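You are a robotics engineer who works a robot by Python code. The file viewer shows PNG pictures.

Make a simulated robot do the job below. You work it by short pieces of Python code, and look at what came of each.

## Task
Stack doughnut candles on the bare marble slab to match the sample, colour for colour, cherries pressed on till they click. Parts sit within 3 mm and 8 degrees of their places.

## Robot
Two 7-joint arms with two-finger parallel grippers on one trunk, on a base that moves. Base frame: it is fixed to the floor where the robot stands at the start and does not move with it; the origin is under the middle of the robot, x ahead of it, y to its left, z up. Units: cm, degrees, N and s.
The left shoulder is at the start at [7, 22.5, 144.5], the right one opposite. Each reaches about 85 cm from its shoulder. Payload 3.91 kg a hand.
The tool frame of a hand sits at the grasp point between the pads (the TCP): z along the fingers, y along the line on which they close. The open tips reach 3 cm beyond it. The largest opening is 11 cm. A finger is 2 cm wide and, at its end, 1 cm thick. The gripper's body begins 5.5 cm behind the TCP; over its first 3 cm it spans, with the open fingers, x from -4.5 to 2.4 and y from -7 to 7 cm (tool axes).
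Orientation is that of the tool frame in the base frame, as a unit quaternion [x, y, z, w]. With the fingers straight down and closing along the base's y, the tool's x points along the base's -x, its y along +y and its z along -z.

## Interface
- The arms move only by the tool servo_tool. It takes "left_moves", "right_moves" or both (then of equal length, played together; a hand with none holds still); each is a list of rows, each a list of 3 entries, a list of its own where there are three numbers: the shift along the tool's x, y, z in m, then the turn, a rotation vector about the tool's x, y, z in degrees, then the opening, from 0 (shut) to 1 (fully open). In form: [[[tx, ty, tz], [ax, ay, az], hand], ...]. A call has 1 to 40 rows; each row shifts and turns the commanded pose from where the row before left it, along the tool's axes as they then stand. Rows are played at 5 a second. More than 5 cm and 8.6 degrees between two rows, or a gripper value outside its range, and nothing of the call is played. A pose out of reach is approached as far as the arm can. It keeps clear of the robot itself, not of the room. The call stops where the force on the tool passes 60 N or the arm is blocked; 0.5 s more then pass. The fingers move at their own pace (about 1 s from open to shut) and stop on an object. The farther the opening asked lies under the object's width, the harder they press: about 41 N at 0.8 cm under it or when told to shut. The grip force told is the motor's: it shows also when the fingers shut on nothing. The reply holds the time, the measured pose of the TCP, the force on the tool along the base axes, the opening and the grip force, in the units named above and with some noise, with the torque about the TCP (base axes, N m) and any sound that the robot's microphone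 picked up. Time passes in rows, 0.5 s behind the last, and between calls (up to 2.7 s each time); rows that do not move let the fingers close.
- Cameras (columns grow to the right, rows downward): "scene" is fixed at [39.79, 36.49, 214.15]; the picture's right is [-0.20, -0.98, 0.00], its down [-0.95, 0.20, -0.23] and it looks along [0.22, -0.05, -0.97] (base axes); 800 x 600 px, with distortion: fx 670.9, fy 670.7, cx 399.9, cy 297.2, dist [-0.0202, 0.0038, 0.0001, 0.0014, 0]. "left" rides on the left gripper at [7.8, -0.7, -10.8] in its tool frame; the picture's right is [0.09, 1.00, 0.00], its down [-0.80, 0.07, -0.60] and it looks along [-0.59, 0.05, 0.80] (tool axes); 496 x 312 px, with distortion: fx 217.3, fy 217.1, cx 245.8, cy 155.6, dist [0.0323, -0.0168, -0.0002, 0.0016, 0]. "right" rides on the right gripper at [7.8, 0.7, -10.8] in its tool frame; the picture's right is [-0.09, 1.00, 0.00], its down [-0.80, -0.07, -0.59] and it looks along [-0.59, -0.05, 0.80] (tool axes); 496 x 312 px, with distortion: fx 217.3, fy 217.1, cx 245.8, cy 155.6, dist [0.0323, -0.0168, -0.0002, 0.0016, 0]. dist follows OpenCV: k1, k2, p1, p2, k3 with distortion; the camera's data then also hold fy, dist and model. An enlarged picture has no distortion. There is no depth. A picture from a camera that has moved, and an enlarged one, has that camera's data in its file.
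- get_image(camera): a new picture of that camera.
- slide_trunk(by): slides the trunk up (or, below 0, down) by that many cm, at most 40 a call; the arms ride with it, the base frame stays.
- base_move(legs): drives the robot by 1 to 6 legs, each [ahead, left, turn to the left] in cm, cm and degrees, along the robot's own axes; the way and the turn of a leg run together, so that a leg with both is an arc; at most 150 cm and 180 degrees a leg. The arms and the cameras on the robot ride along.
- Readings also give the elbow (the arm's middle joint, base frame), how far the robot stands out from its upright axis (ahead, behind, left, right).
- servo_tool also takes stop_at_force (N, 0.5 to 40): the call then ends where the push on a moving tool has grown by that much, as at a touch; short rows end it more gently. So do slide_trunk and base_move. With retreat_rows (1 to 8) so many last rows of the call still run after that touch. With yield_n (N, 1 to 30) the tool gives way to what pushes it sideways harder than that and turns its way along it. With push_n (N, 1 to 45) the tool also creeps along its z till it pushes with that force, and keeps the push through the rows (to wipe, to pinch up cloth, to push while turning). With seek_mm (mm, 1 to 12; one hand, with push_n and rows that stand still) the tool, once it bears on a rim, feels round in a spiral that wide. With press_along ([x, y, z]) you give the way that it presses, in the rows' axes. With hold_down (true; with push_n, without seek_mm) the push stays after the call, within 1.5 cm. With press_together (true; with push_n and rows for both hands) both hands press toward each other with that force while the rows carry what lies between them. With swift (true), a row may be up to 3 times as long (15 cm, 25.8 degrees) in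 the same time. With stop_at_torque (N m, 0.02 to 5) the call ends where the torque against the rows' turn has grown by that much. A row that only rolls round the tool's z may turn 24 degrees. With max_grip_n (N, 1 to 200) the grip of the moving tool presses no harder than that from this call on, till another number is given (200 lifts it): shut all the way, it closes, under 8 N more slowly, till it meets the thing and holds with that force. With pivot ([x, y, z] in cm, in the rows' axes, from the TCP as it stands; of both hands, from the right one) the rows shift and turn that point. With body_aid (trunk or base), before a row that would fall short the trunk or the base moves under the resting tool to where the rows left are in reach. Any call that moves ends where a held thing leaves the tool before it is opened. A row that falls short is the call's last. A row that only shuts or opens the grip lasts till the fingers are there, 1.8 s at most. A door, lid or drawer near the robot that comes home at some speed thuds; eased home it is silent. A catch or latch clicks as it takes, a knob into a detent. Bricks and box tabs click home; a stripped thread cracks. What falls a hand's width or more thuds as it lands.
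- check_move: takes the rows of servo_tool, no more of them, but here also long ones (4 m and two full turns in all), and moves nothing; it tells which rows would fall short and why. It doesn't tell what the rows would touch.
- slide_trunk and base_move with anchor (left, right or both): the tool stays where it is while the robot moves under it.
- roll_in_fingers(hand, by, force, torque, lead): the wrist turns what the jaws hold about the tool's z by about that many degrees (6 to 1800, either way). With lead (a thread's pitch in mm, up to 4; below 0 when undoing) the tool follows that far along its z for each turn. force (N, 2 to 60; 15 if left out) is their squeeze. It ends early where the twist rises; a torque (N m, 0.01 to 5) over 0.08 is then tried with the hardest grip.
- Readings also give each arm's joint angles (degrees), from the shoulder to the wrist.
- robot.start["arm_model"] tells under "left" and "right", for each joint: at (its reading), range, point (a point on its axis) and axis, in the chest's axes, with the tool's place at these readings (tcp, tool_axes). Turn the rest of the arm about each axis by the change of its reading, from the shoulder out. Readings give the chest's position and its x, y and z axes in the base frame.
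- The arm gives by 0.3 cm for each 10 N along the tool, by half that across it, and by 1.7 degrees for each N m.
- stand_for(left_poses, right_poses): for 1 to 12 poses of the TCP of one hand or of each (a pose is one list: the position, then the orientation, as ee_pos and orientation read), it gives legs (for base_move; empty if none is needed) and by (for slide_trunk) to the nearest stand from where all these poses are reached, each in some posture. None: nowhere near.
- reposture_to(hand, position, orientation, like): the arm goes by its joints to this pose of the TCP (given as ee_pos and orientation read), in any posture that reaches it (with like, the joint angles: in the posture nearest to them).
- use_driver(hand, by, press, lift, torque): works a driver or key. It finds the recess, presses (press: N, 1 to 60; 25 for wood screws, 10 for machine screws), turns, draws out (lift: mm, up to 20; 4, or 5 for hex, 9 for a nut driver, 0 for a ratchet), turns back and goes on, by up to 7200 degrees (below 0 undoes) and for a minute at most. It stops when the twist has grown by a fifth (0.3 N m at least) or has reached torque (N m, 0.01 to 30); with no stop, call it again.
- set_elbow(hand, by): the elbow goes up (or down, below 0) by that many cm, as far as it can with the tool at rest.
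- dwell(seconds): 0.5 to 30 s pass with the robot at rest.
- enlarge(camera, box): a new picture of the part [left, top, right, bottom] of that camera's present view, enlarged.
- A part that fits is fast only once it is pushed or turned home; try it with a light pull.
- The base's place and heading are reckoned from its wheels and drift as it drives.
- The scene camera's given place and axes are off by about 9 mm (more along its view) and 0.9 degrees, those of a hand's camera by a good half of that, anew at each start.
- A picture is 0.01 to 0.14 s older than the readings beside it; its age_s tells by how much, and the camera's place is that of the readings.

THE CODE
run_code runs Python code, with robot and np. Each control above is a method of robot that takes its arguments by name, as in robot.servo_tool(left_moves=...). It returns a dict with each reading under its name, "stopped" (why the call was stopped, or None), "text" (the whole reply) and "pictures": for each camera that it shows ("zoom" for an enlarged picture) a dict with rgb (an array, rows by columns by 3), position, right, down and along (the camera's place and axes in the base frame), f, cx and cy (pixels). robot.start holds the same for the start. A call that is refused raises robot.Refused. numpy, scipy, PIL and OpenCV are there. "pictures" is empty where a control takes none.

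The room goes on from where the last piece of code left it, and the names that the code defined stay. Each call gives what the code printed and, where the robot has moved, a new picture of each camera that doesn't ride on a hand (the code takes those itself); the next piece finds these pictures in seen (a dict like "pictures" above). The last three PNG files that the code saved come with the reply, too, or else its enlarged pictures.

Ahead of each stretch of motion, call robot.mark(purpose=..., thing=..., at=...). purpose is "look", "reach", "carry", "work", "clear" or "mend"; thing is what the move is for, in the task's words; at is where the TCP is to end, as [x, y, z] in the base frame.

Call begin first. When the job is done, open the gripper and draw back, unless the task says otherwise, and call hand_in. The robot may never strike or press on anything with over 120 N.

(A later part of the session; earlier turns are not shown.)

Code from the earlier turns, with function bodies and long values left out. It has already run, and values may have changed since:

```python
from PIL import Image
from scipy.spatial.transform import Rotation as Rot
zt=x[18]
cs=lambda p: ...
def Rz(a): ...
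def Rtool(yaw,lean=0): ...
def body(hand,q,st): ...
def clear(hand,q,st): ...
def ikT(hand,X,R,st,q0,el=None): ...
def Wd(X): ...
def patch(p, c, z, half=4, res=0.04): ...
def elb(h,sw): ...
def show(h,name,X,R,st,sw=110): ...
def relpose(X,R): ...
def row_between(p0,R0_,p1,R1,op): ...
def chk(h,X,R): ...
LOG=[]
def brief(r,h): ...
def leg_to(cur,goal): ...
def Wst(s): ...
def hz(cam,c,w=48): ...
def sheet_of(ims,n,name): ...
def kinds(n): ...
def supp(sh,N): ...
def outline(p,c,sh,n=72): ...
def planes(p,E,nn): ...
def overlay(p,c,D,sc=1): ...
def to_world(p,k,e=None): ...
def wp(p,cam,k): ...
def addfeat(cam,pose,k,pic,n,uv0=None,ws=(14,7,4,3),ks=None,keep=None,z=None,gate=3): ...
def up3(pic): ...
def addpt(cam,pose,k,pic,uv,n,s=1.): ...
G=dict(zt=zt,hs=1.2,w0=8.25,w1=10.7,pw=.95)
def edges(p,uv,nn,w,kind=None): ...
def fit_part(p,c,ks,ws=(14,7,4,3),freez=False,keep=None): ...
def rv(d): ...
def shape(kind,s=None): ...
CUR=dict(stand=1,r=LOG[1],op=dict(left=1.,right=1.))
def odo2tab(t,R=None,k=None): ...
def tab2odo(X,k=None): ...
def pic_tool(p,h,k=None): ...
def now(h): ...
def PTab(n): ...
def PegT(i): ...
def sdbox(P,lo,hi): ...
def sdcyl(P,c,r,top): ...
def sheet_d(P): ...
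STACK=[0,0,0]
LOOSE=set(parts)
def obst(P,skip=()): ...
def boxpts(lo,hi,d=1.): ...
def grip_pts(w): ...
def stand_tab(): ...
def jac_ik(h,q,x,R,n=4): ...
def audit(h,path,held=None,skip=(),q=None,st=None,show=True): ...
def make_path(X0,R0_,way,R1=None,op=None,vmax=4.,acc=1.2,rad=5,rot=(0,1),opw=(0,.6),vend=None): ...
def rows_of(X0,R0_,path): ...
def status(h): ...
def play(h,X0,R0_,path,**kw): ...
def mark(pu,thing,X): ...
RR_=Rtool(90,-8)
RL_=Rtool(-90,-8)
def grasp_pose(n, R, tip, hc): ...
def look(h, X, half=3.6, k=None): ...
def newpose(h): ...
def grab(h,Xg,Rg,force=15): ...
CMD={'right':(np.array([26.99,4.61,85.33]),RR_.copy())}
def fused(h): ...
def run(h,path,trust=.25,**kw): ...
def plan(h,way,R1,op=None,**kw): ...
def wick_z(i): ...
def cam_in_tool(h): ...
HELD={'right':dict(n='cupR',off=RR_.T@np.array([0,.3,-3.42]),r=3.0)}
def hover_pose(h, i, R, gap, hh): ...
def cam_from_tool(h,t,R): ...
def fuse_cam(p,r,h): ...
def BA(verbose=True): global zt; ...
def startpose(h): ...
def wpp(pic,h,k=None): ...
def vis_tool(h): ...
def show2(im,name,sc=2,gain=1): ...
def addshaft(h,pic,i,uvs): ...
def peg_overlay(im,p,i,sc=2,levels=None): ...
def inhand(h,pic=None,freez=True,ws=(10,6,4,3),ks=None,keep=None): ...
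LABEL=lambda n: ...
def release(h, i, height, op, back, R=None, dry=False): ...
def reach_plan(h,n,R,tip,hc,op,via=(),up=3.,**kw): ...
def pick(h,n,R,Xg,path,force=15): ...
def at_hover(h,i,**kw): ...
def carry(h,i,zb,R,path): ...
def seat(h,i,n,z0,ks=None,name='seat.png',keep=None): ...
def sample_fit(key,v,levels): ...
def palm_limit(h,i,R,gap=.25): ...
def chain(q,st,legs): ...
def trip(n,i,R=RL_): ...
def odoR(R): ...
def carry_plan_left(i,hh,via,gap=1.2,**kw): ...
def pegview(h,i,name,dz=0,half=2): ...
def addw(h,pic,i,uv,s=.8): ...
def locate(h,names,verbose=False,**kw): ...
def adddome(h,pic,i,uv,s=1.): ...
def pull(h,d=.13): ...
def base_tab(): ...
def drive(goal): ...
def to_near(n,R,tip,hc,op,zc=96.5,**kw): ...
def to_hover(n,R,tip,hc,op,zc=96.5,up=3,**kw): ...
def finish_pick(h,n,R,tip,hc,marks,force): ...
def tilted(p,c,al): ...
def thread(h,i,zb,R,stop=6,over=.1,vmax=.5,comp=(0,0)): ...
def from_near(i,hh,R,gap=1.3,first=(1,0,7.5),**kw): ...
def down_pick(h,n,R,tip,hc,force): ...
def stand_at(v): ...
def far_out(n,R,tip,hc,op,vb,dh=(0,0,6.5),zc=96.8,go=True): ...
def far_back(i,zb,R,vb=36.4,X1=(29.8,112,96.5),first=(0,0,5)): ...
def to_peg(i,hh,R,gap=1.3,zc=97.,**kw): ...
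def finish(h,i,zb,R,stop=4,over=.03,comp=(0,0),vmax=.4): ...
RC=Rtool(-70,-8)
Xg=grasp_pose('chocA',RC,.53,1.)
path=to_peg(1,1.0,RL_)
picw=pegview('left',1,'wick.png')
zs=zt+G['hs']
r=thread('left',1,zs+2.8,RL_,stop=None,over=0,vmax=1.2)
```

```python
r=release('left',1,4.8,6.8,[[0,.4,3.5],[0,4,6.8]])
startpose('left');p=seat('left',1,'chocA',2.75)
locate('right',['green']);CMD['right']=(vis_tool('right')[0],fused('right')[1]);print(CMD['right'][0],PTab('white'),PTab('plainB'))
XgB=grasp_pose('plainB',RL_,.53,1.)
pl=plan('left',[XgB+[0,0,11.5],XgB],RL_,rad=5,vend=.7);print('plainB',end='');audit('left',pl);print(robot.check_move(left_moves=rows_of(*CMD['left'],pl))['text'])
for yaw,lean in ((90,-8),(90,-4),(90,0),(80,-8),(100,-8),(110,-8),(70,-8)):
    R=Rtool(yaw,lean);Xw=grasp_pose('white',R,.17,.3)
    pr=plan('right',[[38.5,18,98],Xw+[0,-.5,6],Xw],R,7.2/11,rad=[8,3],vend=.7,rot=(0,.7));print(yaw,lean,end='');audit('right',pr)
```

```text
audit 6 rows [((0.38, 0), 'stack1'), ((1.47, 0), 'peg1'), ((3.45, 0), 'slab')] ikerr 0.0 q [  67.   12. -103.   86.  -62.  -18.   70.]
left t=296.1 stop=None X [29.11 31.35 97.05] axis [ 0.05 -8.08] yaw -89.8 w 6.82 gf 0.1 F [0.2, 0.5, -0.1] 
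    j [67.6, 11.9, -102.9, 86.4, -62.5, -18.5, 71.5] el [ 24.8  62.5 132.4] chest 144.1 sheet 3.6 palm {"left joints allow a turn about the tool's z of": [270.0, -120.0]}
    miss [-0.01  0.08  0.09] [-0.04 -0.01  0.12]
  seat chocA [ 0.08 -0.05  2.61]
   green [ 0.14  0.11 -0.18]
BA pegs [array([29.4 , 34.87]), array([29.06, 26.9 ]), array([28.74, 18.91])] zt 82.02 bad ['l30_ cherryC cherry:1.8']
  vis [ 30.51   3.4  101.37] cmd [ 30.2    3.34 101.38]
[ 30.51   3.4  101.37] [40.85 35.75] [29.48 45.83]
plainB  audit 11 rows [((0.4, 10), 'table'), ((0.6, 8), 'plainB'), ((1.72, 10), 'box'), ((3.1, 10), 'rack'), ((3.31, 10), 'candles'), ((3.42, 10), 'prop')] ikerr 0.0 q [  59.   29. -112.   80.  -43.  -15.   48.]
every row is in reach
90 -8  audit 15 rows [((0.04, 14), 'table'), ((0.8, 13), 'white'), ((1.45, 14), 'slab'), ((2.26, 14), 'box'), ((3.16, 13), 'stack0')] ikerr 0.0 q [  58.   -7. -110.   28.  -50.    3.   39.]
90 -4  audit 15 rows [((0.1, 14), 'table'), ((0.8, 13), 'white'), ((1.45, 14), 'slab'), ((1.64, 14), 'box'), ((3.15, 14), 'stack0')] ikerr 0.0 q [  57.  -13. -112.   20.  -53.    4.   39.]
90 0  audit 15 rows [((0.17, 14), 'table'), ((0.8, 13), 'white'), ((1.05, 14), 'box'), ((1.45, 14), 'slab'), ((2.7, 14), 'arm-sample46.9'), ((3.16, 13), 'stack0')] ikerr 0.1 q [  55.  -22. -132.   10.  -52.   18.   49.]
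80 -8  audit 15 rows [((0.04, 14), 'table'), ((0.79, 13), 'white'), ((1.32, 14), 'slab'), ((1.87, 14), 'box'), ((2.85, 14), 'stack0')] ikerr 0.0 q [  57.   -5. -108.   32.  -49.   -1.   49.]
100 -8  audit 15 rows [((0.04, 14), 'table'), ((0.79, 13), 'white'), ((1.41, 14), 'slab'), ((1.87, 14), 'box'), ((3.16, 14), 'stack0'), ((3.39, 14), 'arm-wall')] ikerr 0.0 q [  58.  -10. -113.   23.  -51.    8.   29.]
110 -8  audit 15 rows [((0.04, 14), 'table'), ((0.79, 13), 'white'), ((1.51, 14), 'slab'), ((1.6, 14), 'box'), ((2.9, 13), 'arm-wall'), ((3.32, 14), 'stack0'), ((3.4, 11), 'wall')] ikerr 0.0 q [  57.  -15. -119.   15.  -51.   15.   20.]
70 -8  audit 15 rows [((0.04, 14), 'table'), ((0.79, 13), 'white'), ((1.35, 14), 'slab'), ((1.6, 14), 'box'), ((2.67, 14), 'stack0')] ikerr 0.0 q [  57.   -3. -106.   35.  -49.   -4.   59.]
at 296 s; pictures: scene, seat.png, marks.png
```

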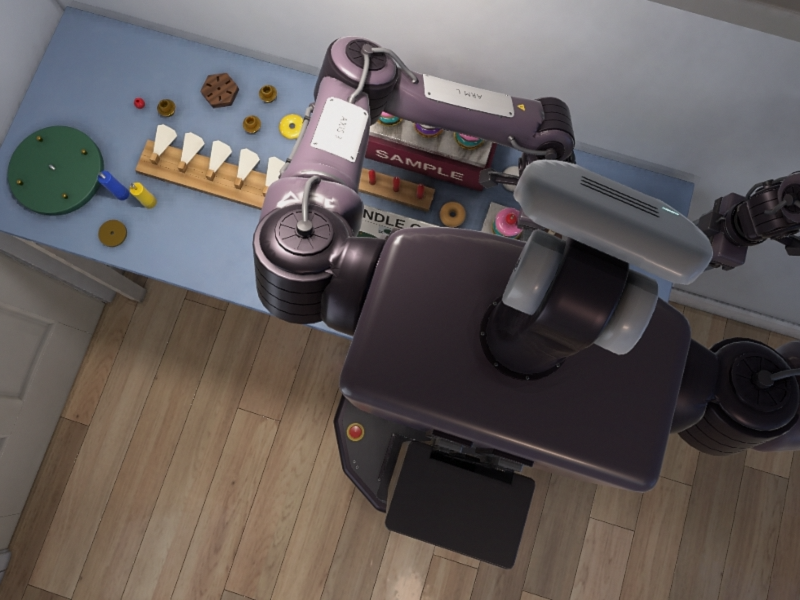

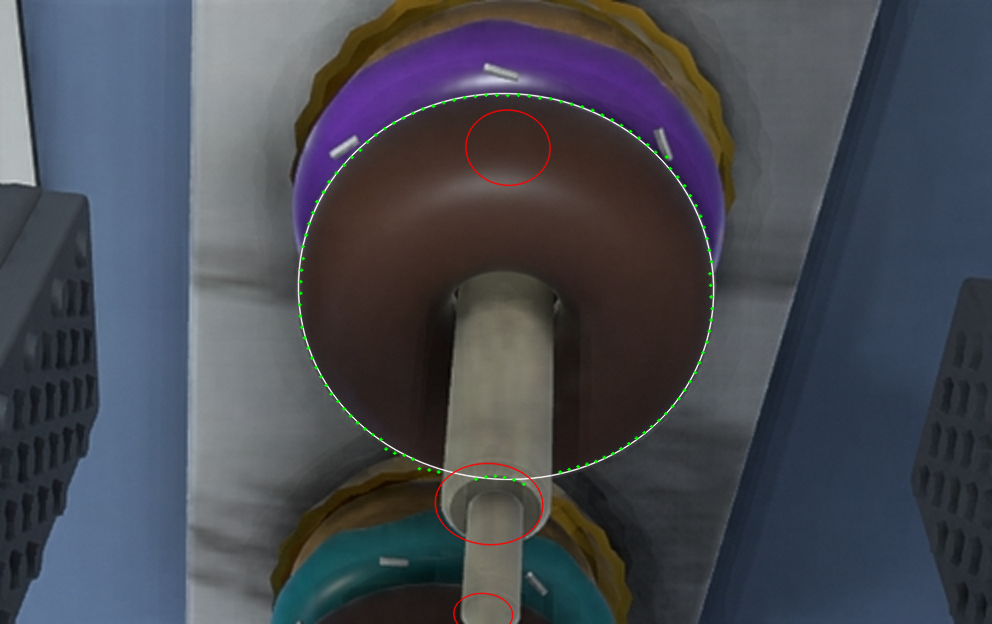

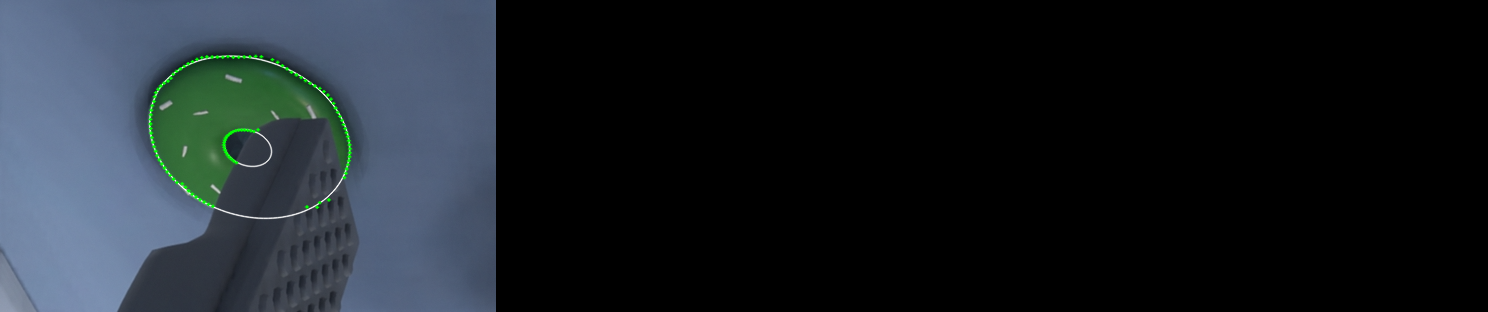

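```python
def pad(p,n,front=False,h=None):
    return ([(*CMD[h],CUR['op'][h])]*(n-len(p))+p) if front else p+[p[-1]]*(n-len(p))
def run2(pl,pr,trust=.25,**kw):
    r=robot.servo_tool(left_moves=rows_of(*CMD['left'],pl),right_moves=rows_of(*CMD['right'],pr),**kw);LOG.append(r);CUR['r']=r
    for h,path in (('left',pl),('right',pr)):
        CUR['op'][h]=path[-1][2];status(h);X,R=fused(h);Xe,Re=path[-1][:2];dr=Rot.from_matrix(R@Re.T).as_rotvec();print('    miss',X-Xe,np.degrees(dr))
        t=1 if r['stopped'] else trust
        CMD[h]=(Xe+t*(X-Xe),Rot.from_rotvec(dr*t).as_matrix()@Re)
    return r
def gap2(pl,pr):
    st=stand_tab();Rs=Rz(st[2]);q={h:np.array(CUR['r'][h+'_joint angles']) for h in('left','right')};out=[]
    for a,b in zip(pl,pr):
        S={}
        for h,(X,R,op) in (('left',a),('right',b)):
            q[h],e=jac_ik(h,q[h],Rs.T@(X-[st[0],st[1],st[3]]),Rs.T@R);p,r_,nm=body(h,q[h],st);g=np.array([n not in('palm','cam') for n in nm])
            Gp=grip_pts(op*11)@R.T+X;S[h]=(np.vstack([p[g],Gp]),np.r_[r_[g],np.zeros(len(Gp))])
        d=np.linalg.norm(S['left'][0][:,None]-S['right'][0][None],axis=2)-S['left'][1][:,None]-S['right'][1][None];out.append(d.min())
    print('  gap between arms',np.round(out,1))
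RW=Rtool(86,-8);Xw=grasp_pose('white',RW,.17,.3)
pl=plan('left',[XgB+[-.1,2,11]],RL_,vmax=2.5)
pr=plan('right',[[38.5,18,98],Xw+[0,-.7,6.5],Xw+[0,0,3]],RW,7.2/11,rad=[8,3],rot=(0,.7))
n=max(len(pl),len(pr));pl=pad(pl,n);pr=pad(pr,n);audit('left',pl);audit('right',pr);gap2(pl,pr)
dn=make_path(pr[-1][0],RW,[Xw],RW,(7.2/11,7.2/11))
print(robot.check_move(left_moves=rows_of(*CMD['left'],pad(pl,n+len(dn))),right_moves=rows_of(*CMD['right'],pr+dn))['text'])
```

```text
audit 13 rows [((2.62, 12), 'box'), ((3.45, 1), 'peg0')] ikerr 0.0 q [  70.   41. -107.  101.  -55.  -16.   56.]
  audit 13 rows [((2.14, 12), 'white'), ((2.33, 12), 'slab'), ((2.59, 12), 'box'), ((3.04, 12), 'table'), ((3.26, 12), 'stack0')] ikerr 0.0 q [  61.   -0. -106.   42.  -53.   -2.   47.]
  gap between arms [21.1 21.3 20.9 19.8 18.9 17.9 17.  15.6 13.3 10.8  9.5  8.8  8.6]
every row is in reach
at 296 s; pictures: scene
```

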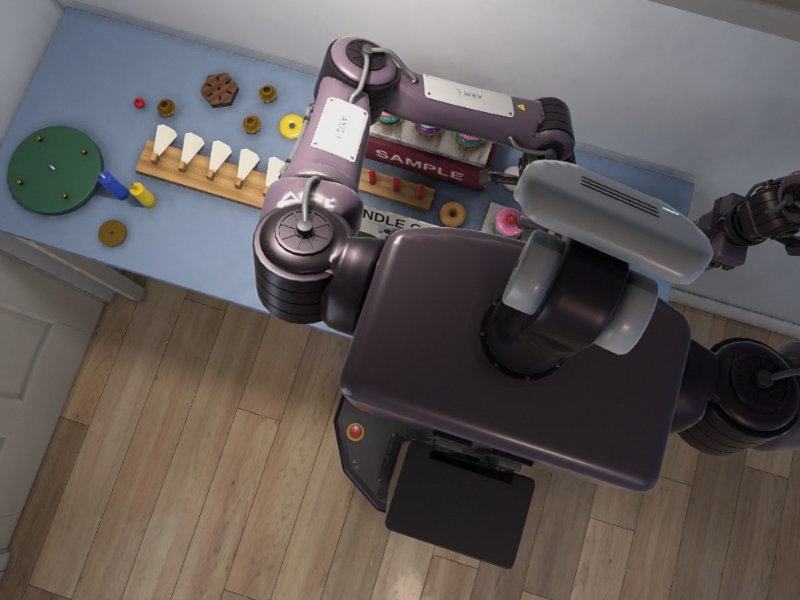

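```python
mark('reach',LABEL('white'),Xw);r=run2(pl,pr)
locate('left',['plainB']);locate('right',['white'])
g=robot.get_image(camera='right')['pictures']['right'];show2(g['rgb'],'wide.png')
```

```text
left t=299.7 stop=None X [29.24 48.14 96.54] axis [ 0.07 -8.15] yaw -89.9 w 6.82 gf 0.1 F [-0.5, -0.5, -0.3] 
    j [69.5, 40.7, -106.6, 101.6, -55.6, -16.9, 56.7] el [ 19.9  76.3 135.4] chest 144.2 sheet 4.1 palm {"left joints allow a turn about the tool's z of": [240.0, -120.0], "right joints allow a turn about the tool's z of": [210.0, -250.0]}
    miss [-0.12  0.01  0.04] [-0.15  0.    0.13]
right t=299.7 stop=None X [40.69 35.57 88.17] axis [0.55 8.04] yaw 86.0 w 7.22 gf 0.0 F [0.1, -0.8, -0.7] 
    j [60.9, 1.6, -103.7, 44.2, -53.3, -5.1, 45.9] el [ 23.   14.3 129.2] chest 144.2 sheet 14.3 fore {"left joints allow a turn about the tool's z of": [240.0, -120.0], "right joints allow a turn about the tool's z of": [210.0, -250.0]}
    miss [-0.1   0.18 -0.05] [ 0.05  0.02 -0.08]
   plainB [-0.08 -0.12  0.07]
BA pegs [array([29.4 , 34.87]), array([29.06, 26.9 ]), array([28.73, 18.92])] zt 82.02 bad ['l30_ cherryC cherry:1.8']
  vis [29.33 48.26 96.51] cmd [29.35 48.18 96.53]
   white [-0.01 -0.02  0.12]
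BA pegs [array([29.4 , 34.87]), array([29.06, 26.9 ]), array([28.73, 18.92])] zt 82.02 bad ['l30_ cherryC cherry:1.8']
  vis [40.71 35.57 88.11] cmd [40.8  35.4  88.15]
at 300 s; pictures: scene, marks.png, wide.png
```

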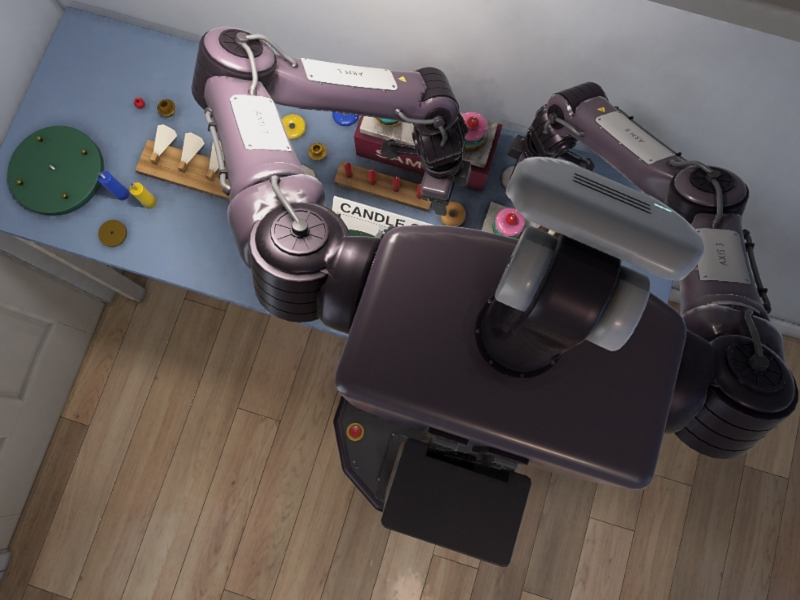

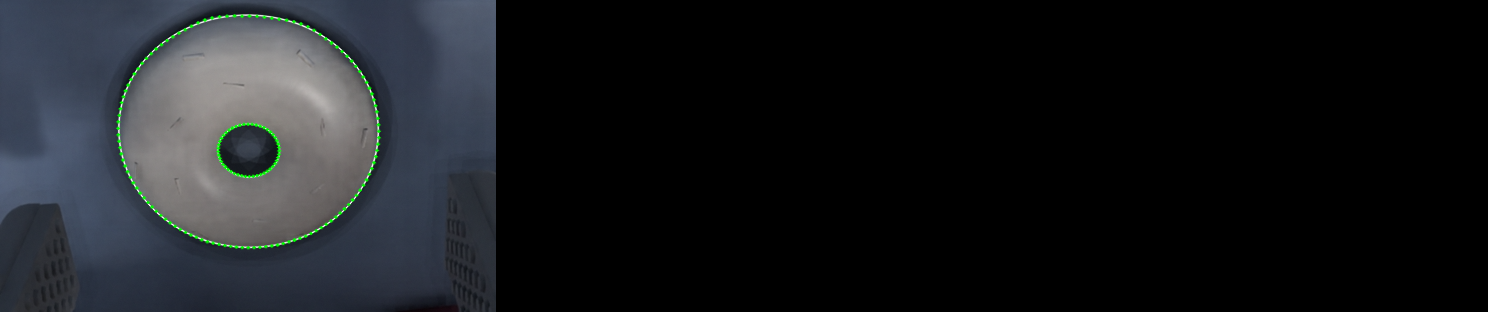

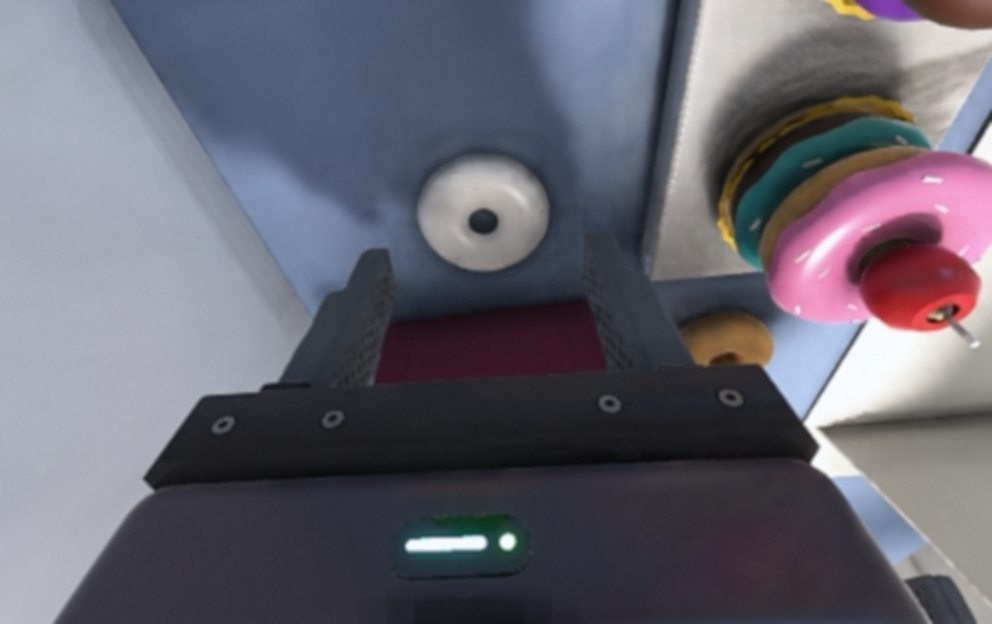

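```python
r=down_pick('right','white',RW,.18,.3,12)
H=HELD['right'];X0=CMD['right'][0];Xh=hover_pose('right',1,RR_,1.3,.55);print(Xh)
path=plan('right',[X0+[0,-1,6.5],[37.5,29,Xh[2]+.3],Xh],RR_,rad=[3,3.5],vmax=4,rot=(.3,.9));audit('right',path,held=(H['off'],H['r']))
gap2([(*CMD['left'],6.8/11)]*len(path),path)
print(robot.check_move(right_moves=rows_of(*CMD['right'],path))['text'])
```

```text
audit 4 rows [((0.05, 3), 'table'), ((0.8, 2), 'white'), ((1.38, 3), 'slab'), ((2.09, 1), 'box'), ((3.07, 3), 'stack0')] ikerr 0.0 q [  57.   -5. -106.   30.  -50.    0.   41.]
right t=303.1 stop=None X [40.95 35.22 85.2 ] axis [0.43 7.71] yaw 86.3 w 5.51 gf 10.0 F [1.2, 0.6, 0.6] 
    j [57.5, -3.7, -105.7, 32.6, -50.5, -1.4, 41.3] el [ 22.   16.9 127.7] chest 144.2 sheet 12.3 fore {"right joints allow a turn about the tool's z of": [220.0, -250.0]}
    miss [ 0.1  -0.04  0.04] [-0.21  0.11  0.28]
  in hand white off [ 0.01  0.3  -3.06] was [ 0.02  0.39 -3.15] res 0.37
[28.93 25.12 98.72]
  audit 10 rows [((0.8, 0), 'table'), ((1.44, 7), 'part-peg1'), ((1.5, 6), 'peg1'), ((2.21, 0), 'box'), ((2.31, 0), 'slab'), ((2.98, 0), 'part-box')] ikerr 0.0 q [ 67.  38. -99. 102. -63. -18.  58.]
  gap between arms [ 8.8  9.2  9.7 10.  10.8 12.2 13.7 14.4 15.1 15.3]
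every row is in reach
at 303 s; pictures: scene, held.png
```

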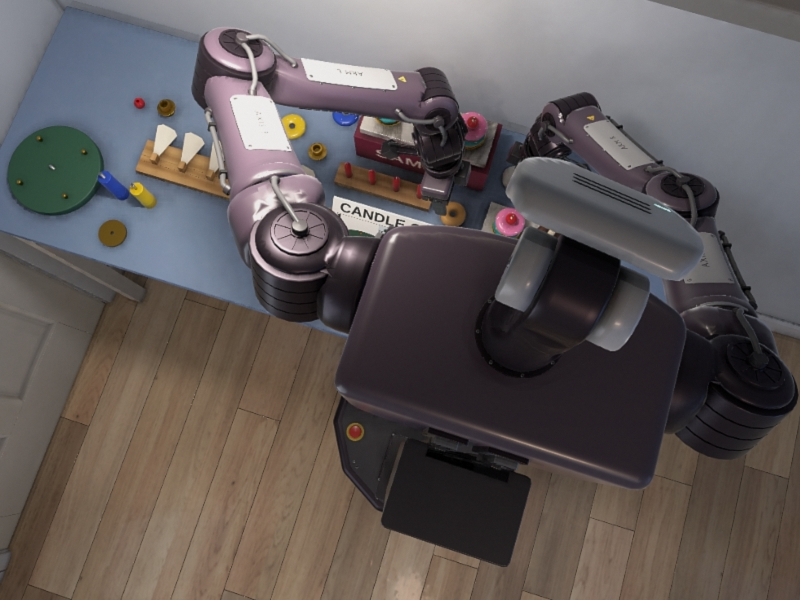

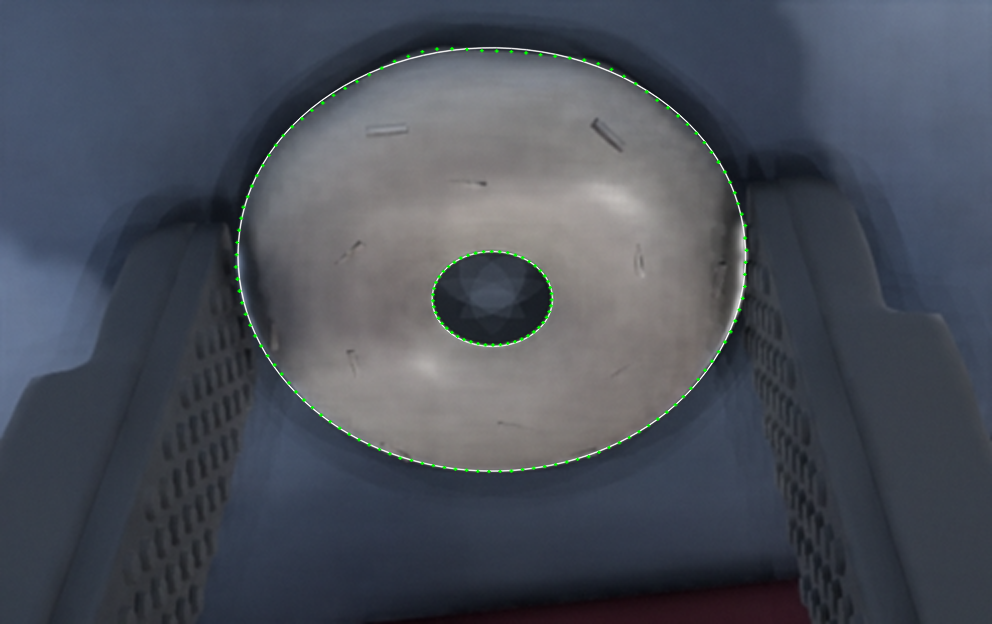

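```python
r=carry('right',1,zs+4.35,RR_,path)
locate('right',['green']);p=at_hover('right',1);picw=pegview('right',1,'wick.png')
```

```text
right t=306.1 stop=None X [29.04 25.04 98.58] axis [-0.17  7.7 ] yaw 89.9 w 5.51 gf 9.6 F [-0.4, -0.8, -0.1] 
    j [69.9, 38.3, -102.7, 103.3, -61.4, -17.1, 59.8] el [ 19.7  -4.1 135.1] chest 143.9 sheet 3.1 palm {"right joints allow a turn about the tool's z of": [120.0, -250.0]}
    miss [ 0.12 -0.07 -0.08] [-0.24  0.23 -0.06]
   no fit green
   dropped green
BA pegs [array([29.4 , 34.87]), array([29.06, 26.9 ]), array([28.73, 18.92])] zt 82.02 bad ['l30_ cherryC cherry:1.8']
  vis [29.05 25.05 98.64] cmd [28.96 25.1  98.7 ]
  in hand white off [-0.02  0.32 -3.09] was [-0.02  0.3  -3.06] res 0.55
at 306 s; pictures: scene, held.png, wick.png
```

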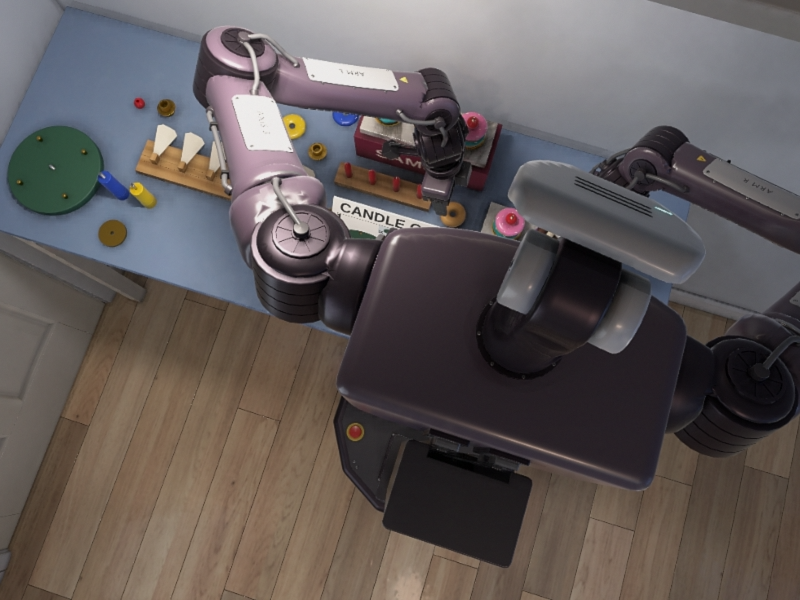

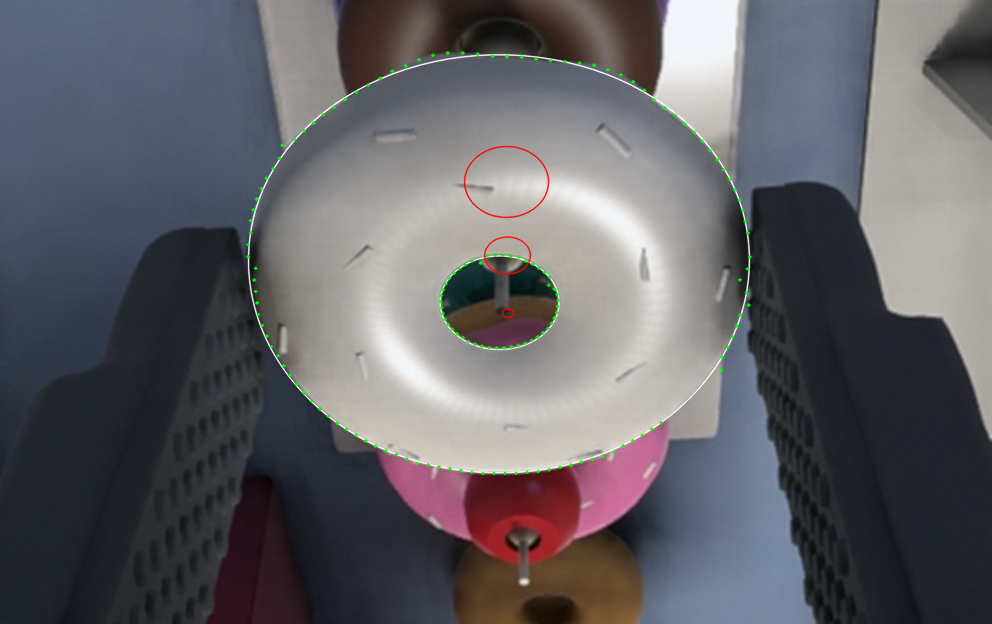

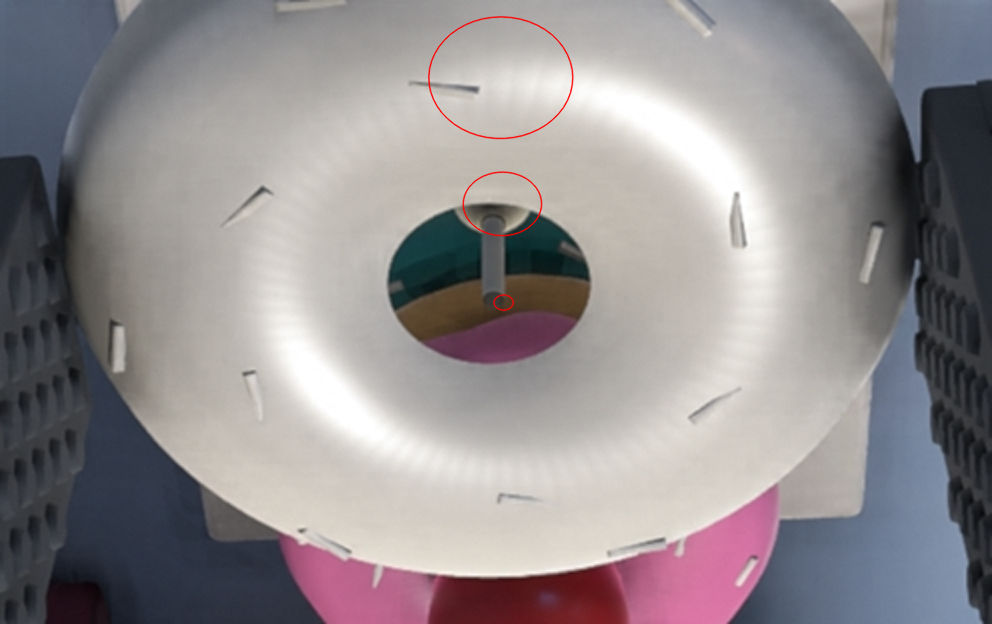

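```python
addw('right',picw,1,(493,300));BA(False);zs=zt+G['hs'];print(vis_tool('right')[0])
r=thread('right',1,zs+7.6,RR_,stop=None,over=0,vmax=1.0)
locate('right',[]);p=at_hover('right',1);picw=pegview('right',1,'wick.png',dz=-1.6)
```

```text
BA pegs [array([29.4 , 34.87]), array([29.06, 26.9 ]), array([28.73, 18.92])] zt 82.02 bad ['l30_ cherryC cherry:1.8']
[28.99 25.06 98.65]
  audit 7 rows [((2.19, 5), 'peg1'), ((2.79, 6), 'stack1')] ikerr 0.0 q [  66.   33. -105.   95.  -56.  -18.   57.]
right t=307.8 stop=None X [29.06 26.59 94.65] axis [0.05 7.93] yaw 90.1 w 5.51 gf 10.4 F [0.0, 0.2, 0.2] 
    j [65.6, 33.8, -104.1, 96.5, -56.6, -19.1, 56.5] el [ 20.3  -1.6 132.9] chest 143.9 sheet 4.9 palm {"right joints allow a turn about the tool's z of": [130.0, -250.0]}
    miss [0.04 0.04 0.09] [-0.02 -0.15 -0.01]
  bottom at [29.07 26.91  7.62] wanted 7.599999999999994
BA pegs [array([29.4 , 34.87]), array([29.06, 26.9 ]), array([28.73, 18.92])] zt 82.02 bad ['l30_ cherryC cherry:1.8']
  vis [29.11 26.6  94.7 ] cmd [29.08 26.57 94.63]
  in hand white off [-0.01  0.32 -3.07] was [ 0.    0.34 -3.09] res 0.49
at 308 s; pictures: scene, seat.png, held.png, wick.png
```

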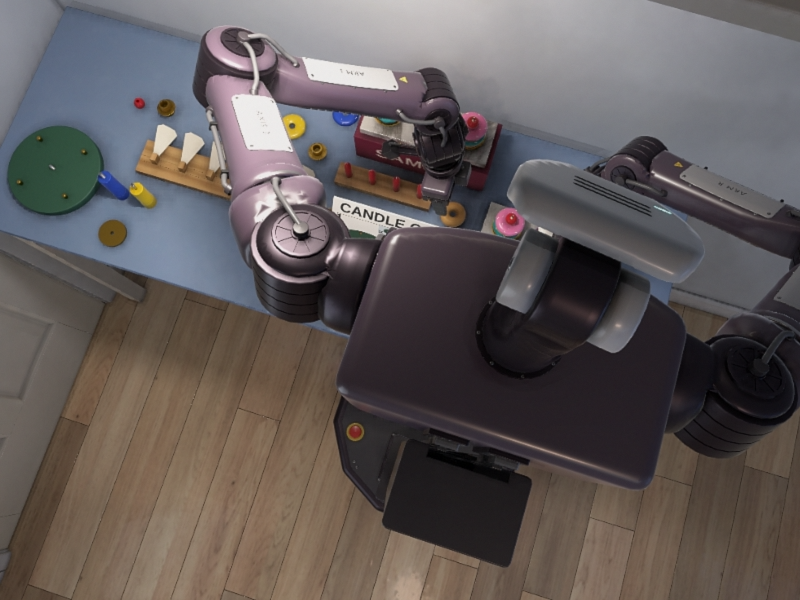

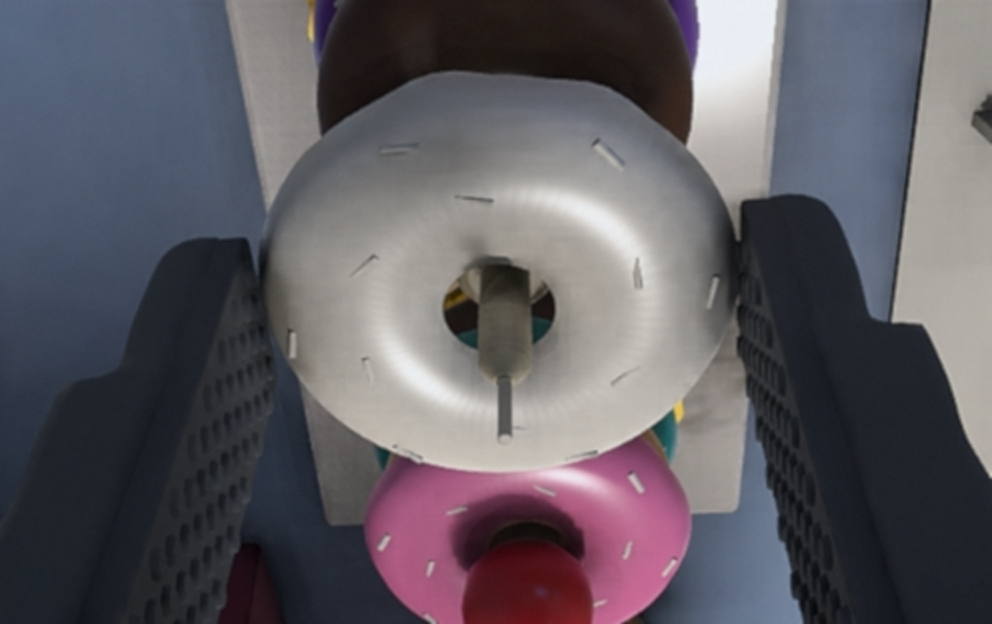

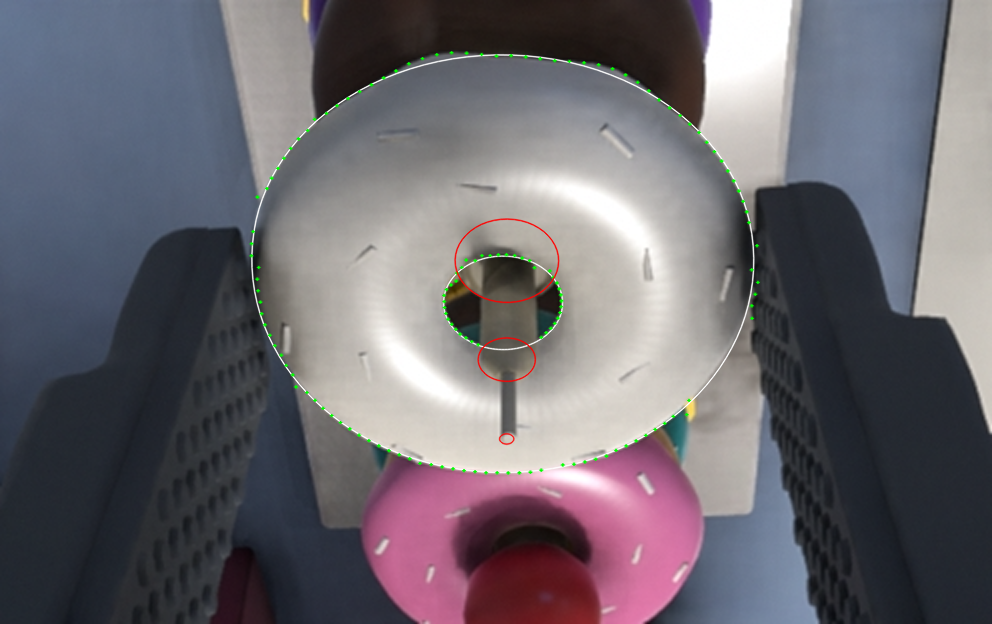

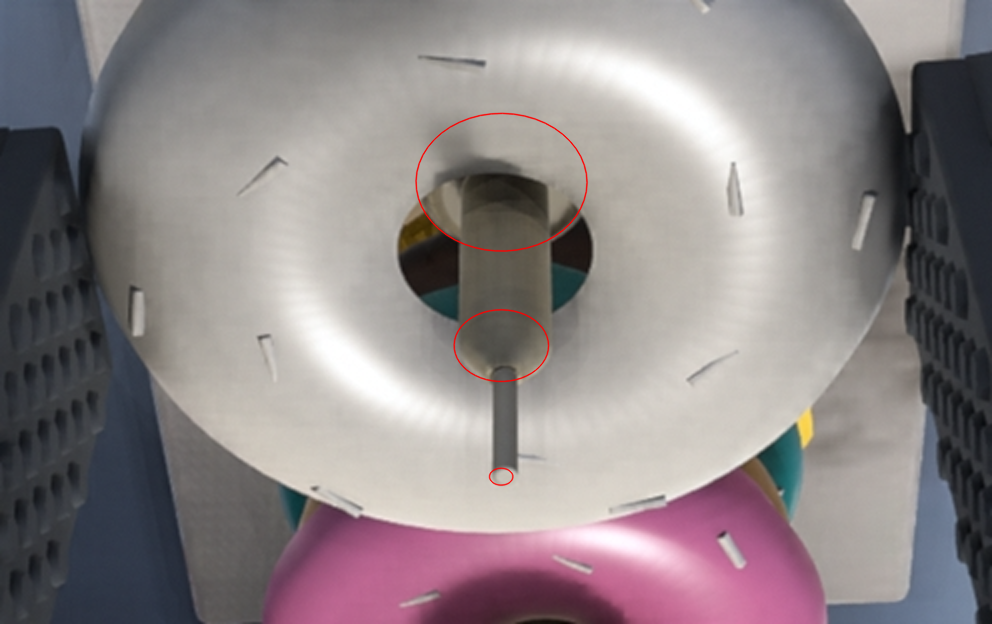

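```python
addw('right',picw,1,(505,475));BA(False);zs=zt+G['hs']
X,R=vis_tool('right');print('part',X+R@HELD['right']['off'],PegT(1))
r=finish('right',1,zs+4.35,RR_,over=.02,vmax=.5)
```

```text
BA pegs [array([29.4 , 34.87]), array([29.06, 26.9 ]), array([28.73, 18.92])] zt 82.02 bad ['l30_ cherryC cherry:1.8']
part [29.13 26.93 91.64] [29.06 26.9 ]
  audit 8 rows [((-0.21, 7), 'stack1'), ((2.18, 0), 'peg1')] ikerr 0.0 q [  62.   31. -106.   90.  -52.  -19.   53.]
right t=309.7 stop=None X [28.96 26.57 91.42] axis [0.1  7.88] yaw 90.1 w 5.51 gf 9.7 F [-0.1, -0.3, -0.3] 
    j [62.4, 31.8, -105.5, 91.3, -52.4, -19.5, 52.8] el [ 20.   -0.9 131.2] chest 143.9 sheet 4.8 j6 {"right joints allow a turn about the tool's z of": [280.0, -250.0]}
    miss [-0.11  0.01  0.12] [-0.09 -0.14 -0.01]
  bottom at [29.03 26.9   4.36] wanted 4.349999999999994
at 310 s; pictures: scene, seat.png
```

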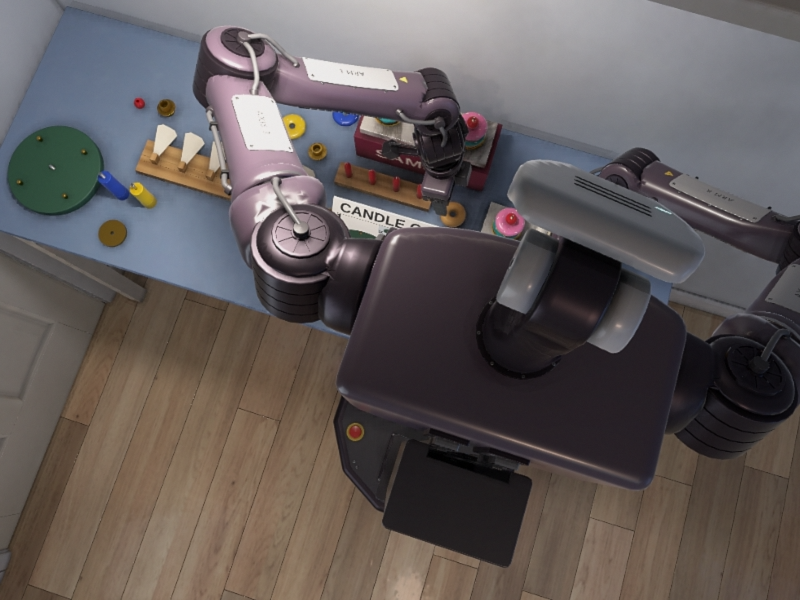

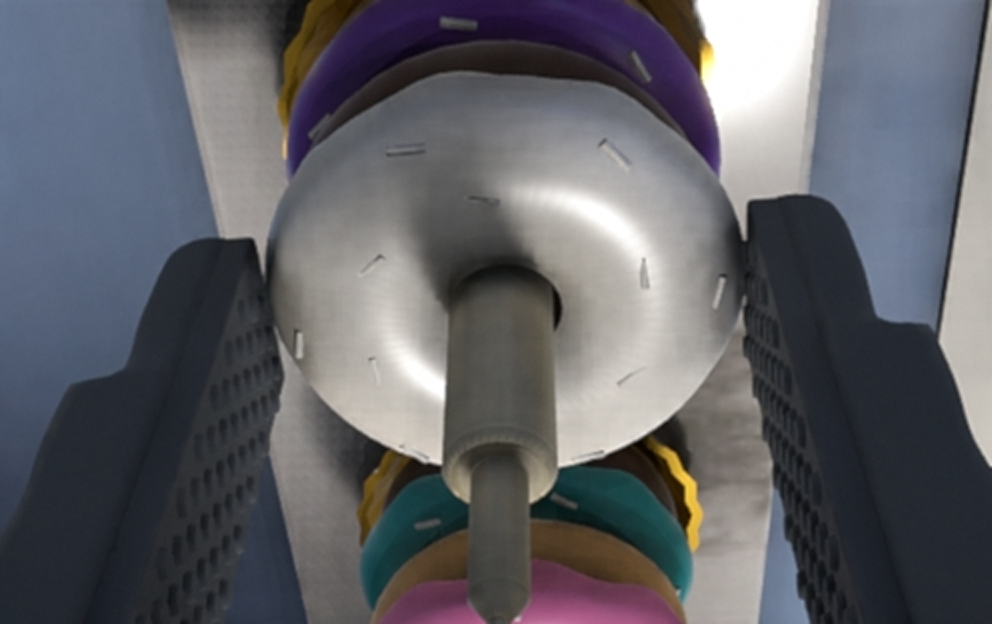

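```python
locate('left',['plainB']);CMD['left']=(vis_tool('left')[0],CMD['left'][1]);XgB=grasp_pose('plainB',RL_,.53,1.)
X,R=CMD['right'];STACK[1]=5.3
pr=[(X,R,7.2/11)]+make_path(X,R,[X+[0,-.5,6.5],[30.3,3.4,101.4]],RR_,(7.2/11,7.2/11),rad=4,vmax=4.2)
pl=plan('left',[XgB+[0,0,5],XgB],RL_,rad=3,vmax=2.2,vend=.6,acc=.9)
n=max(len(pr),len(pl)+1);pr=pad(pr,n);pl=pad(pl,n-1,front=True,h='left')+[(XgB,RL_,0.)]
audit('right',pr);audit('left',pl[:-1]);gap2(pl,pr)
t_=robot.check_move(left_moves=rows_of(*CMD['left'],pl),right_moves=rows_of(*CMD['right'],pr))['text'];print(t_,n);assert 'every row' in t_
mark('reach',LABEL('plainB')+' (the right hand draws back from the white icing)',XgB);HELD['right']=None
r=run2(pl,pr,max_grip_n=15);LOOSE.discard('plainB')
HELD['left']=dict(n='plainB',off=RL_.T@(np.r_[PTab('plainB'),zt]-XgB),r=2.8)
startpose('left');off,im,p=inhand('left');HELD['left']['off']=off;Image.fromarray(im).save('held.png')
startpose('right');p=seat('right',1,'white',4.35)
```

```text
plainB [ 0.08 -0.08  0.01]
BA pegs [array([29.4 , 34.87]), array([29.06, 26.9 ]), array([28.73, 18.91])] zt 82.02 bad ['l30_ cherryC cherry:1.8']
  vis [29.33 48.17 96.43] cmd [29.35 48.18 96.53]
  audit 11 rows [((0.59, 1), 'stack1'), ((2.52, 0), 'peg1')] ikerr 0.0 q [  75.   69. -104.  102.  -60.   -4.   30.]
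  audit 10 rows [((0.4, 9), 'table'), ((0.6, 7), 'plainB'), ((1.72, 6), 'box'), ((3.11, 9), 'rack'), ((3.32, 9), 'candles'), ((3.42, 9), 'prop')] ikerr 0.0 q [  59.   29. -112.   80.  -43.  -15.   48.]
  gap between arms [14.4 14.3 13.9 14.7 18.5 22.  25.6 29.7 32.9 34.8 35.5]
every row is in reach 11
left t=314.2 stop=None X [29.46 46.03 85.48] axis [ 0.07 -7.87] yaw -89.8 w 5.09 gf 12.3 F [0.1, 0.7, 0.2] 
    j [59.5, 28.6, -112.2, 80.8, -42.4, -15.6, 48.8] el [ 20.8  71.  129.6] chest 144.2 sheet 5.5 j6 {"left joints allow a turn about the tool's z of": [240.0, -260.0], "right joints allow a turn about the tool's z of": [140.0, -210.0]}
    miss [ 0.04 -0.1  -0.05] [0.07 0.03 0.15]
right t=314.2 stop=None X [ 30.14   3.25 101.33] axis [0.11 7.9 ] yaw 90.1 w 7.21 gf 0.1 F [-0.4, 0.6, -0.6] 
    j [74.3, 69.6, -103.0, 102.8, -59.6, -4.5, 29.9] el [  8.3 -14.2 140.2] chest 144.2 sheet 18.7 palm {"left joints allow a turn about the tool's z of": [240.0, -260.0], "right joints allow a turn about the tool's z of": [140.0, -210.0]}
    miss [-0.12 -0.14 -0.08] [-0.05 -0.11  0.04]
  in hand plainB off [-0.   -0.26 -3.46] was [-0.   -0.35 -3.5 ] res 0.22
  seat white [  0.18 -14.27  15.02]
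at 314 s; pictures: scene, marks.png, held.png, seat.png
```

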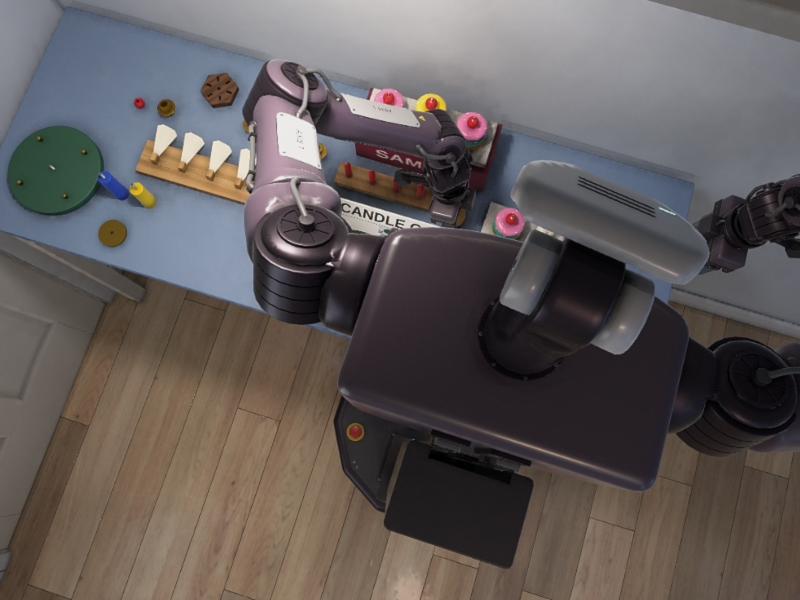

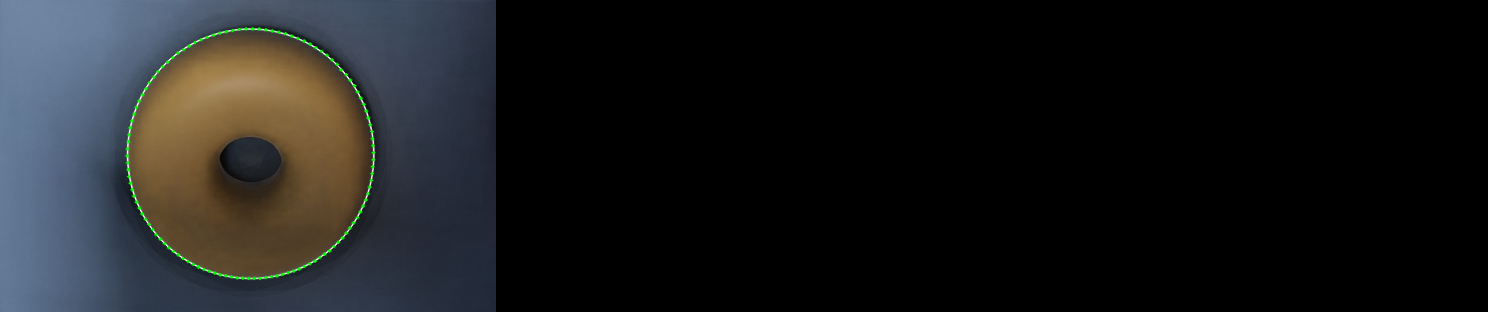

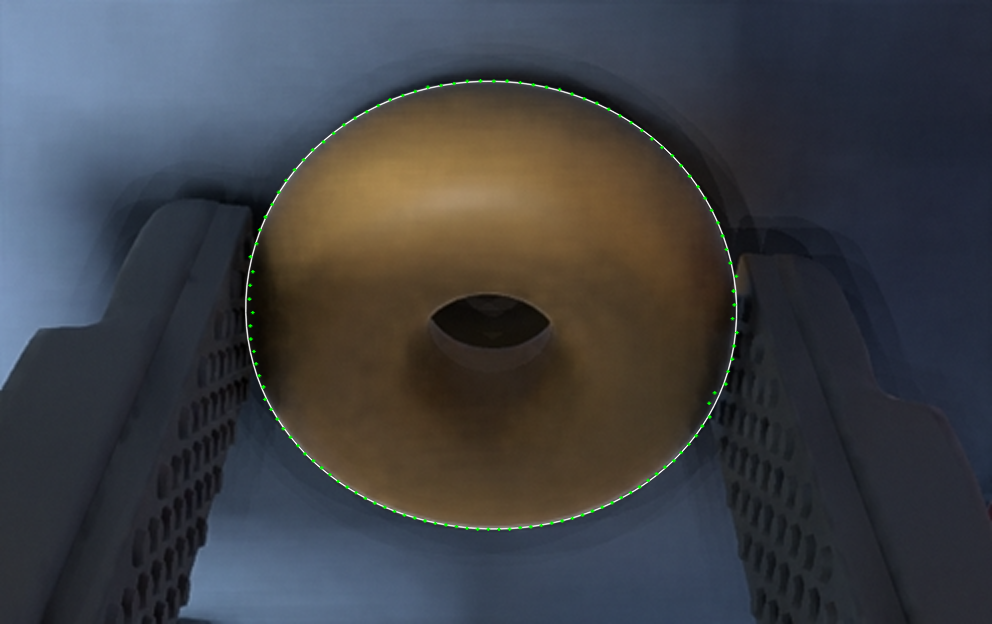

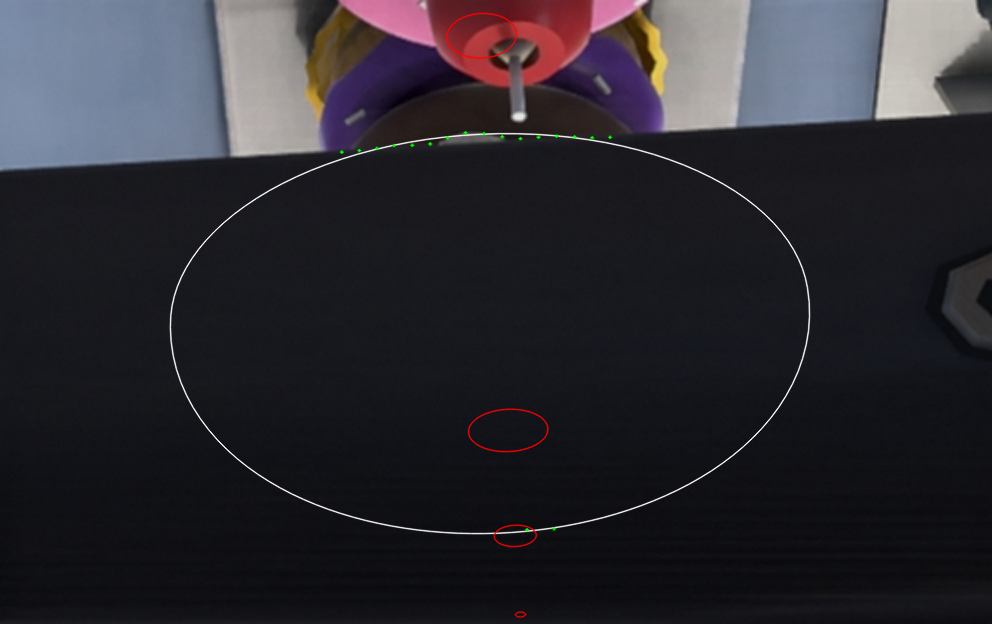

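```python
H=HELD['left'];X0=CMD['left'][0];Xh=hover_pose('left',1,RL_,1.3,1.)
path=plan('left',[X0+[0,0,13.6],Xh],RL_,rad=7,vmax=4.2);audit('left',path,held=(H['off'],H['r']))
t_=robot.check_move(left_moves=rows_of(*CMD['left'],path))['text'];print(t_);assert 'every row' in t_
r=carry('left',1,zs+5.2,RL_,path)
locate('left',[]);p=at_hover('left',1);picw=pegview('left',1,'wick.png')
```

```text
audit 10 rows [((1.21, 0), 'table'), ((1.32, 8), 'part-peg1'), ((1.33, 0), 'part-rack'), ((1.91, 0), 'box'), ((3.13, 9), 'peg1'), ((3.29, 0), 'rack')] ikerr 0.0 q [  70.    8. -102.   84.  -65.  -16.   74.]
every row is in reach
left t=317.3 stop=None X [29.   28.84 99.19] axis [-0.01 -7.77] yaw -89.8 w 5.09 gf 12.2 F [0.8, -0.4, 0.0] 
    j [69.2, 7.8, -101.0, 85.0, -66.1, -17.6, 74.8] el [ 25.2  60.4 133.1] chest 144.1 sheet 3.0 palm {"left joints allow a turn about the tool's z of": [280.0, -110.0]}
    miss [0.07 0.03 0.05] [ 0.19 -0.04  0.21]
BA pegs [array([29.4 , 34.87]), array([29.06, 26.9 ]), array([28.73, 18.91])] zt 82.02 bad ['l30_ cherryC cherry:1.8']
  vis [29.03 28.9  99.17] cmd [28.98 28.88 99.13]
  in hand plainB off [ 0.   -0.3  -3.53] was [ 0.   -0.25 -3.46] res 0.27
at 317 s; pictures: scene, held.png, wick.png
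```

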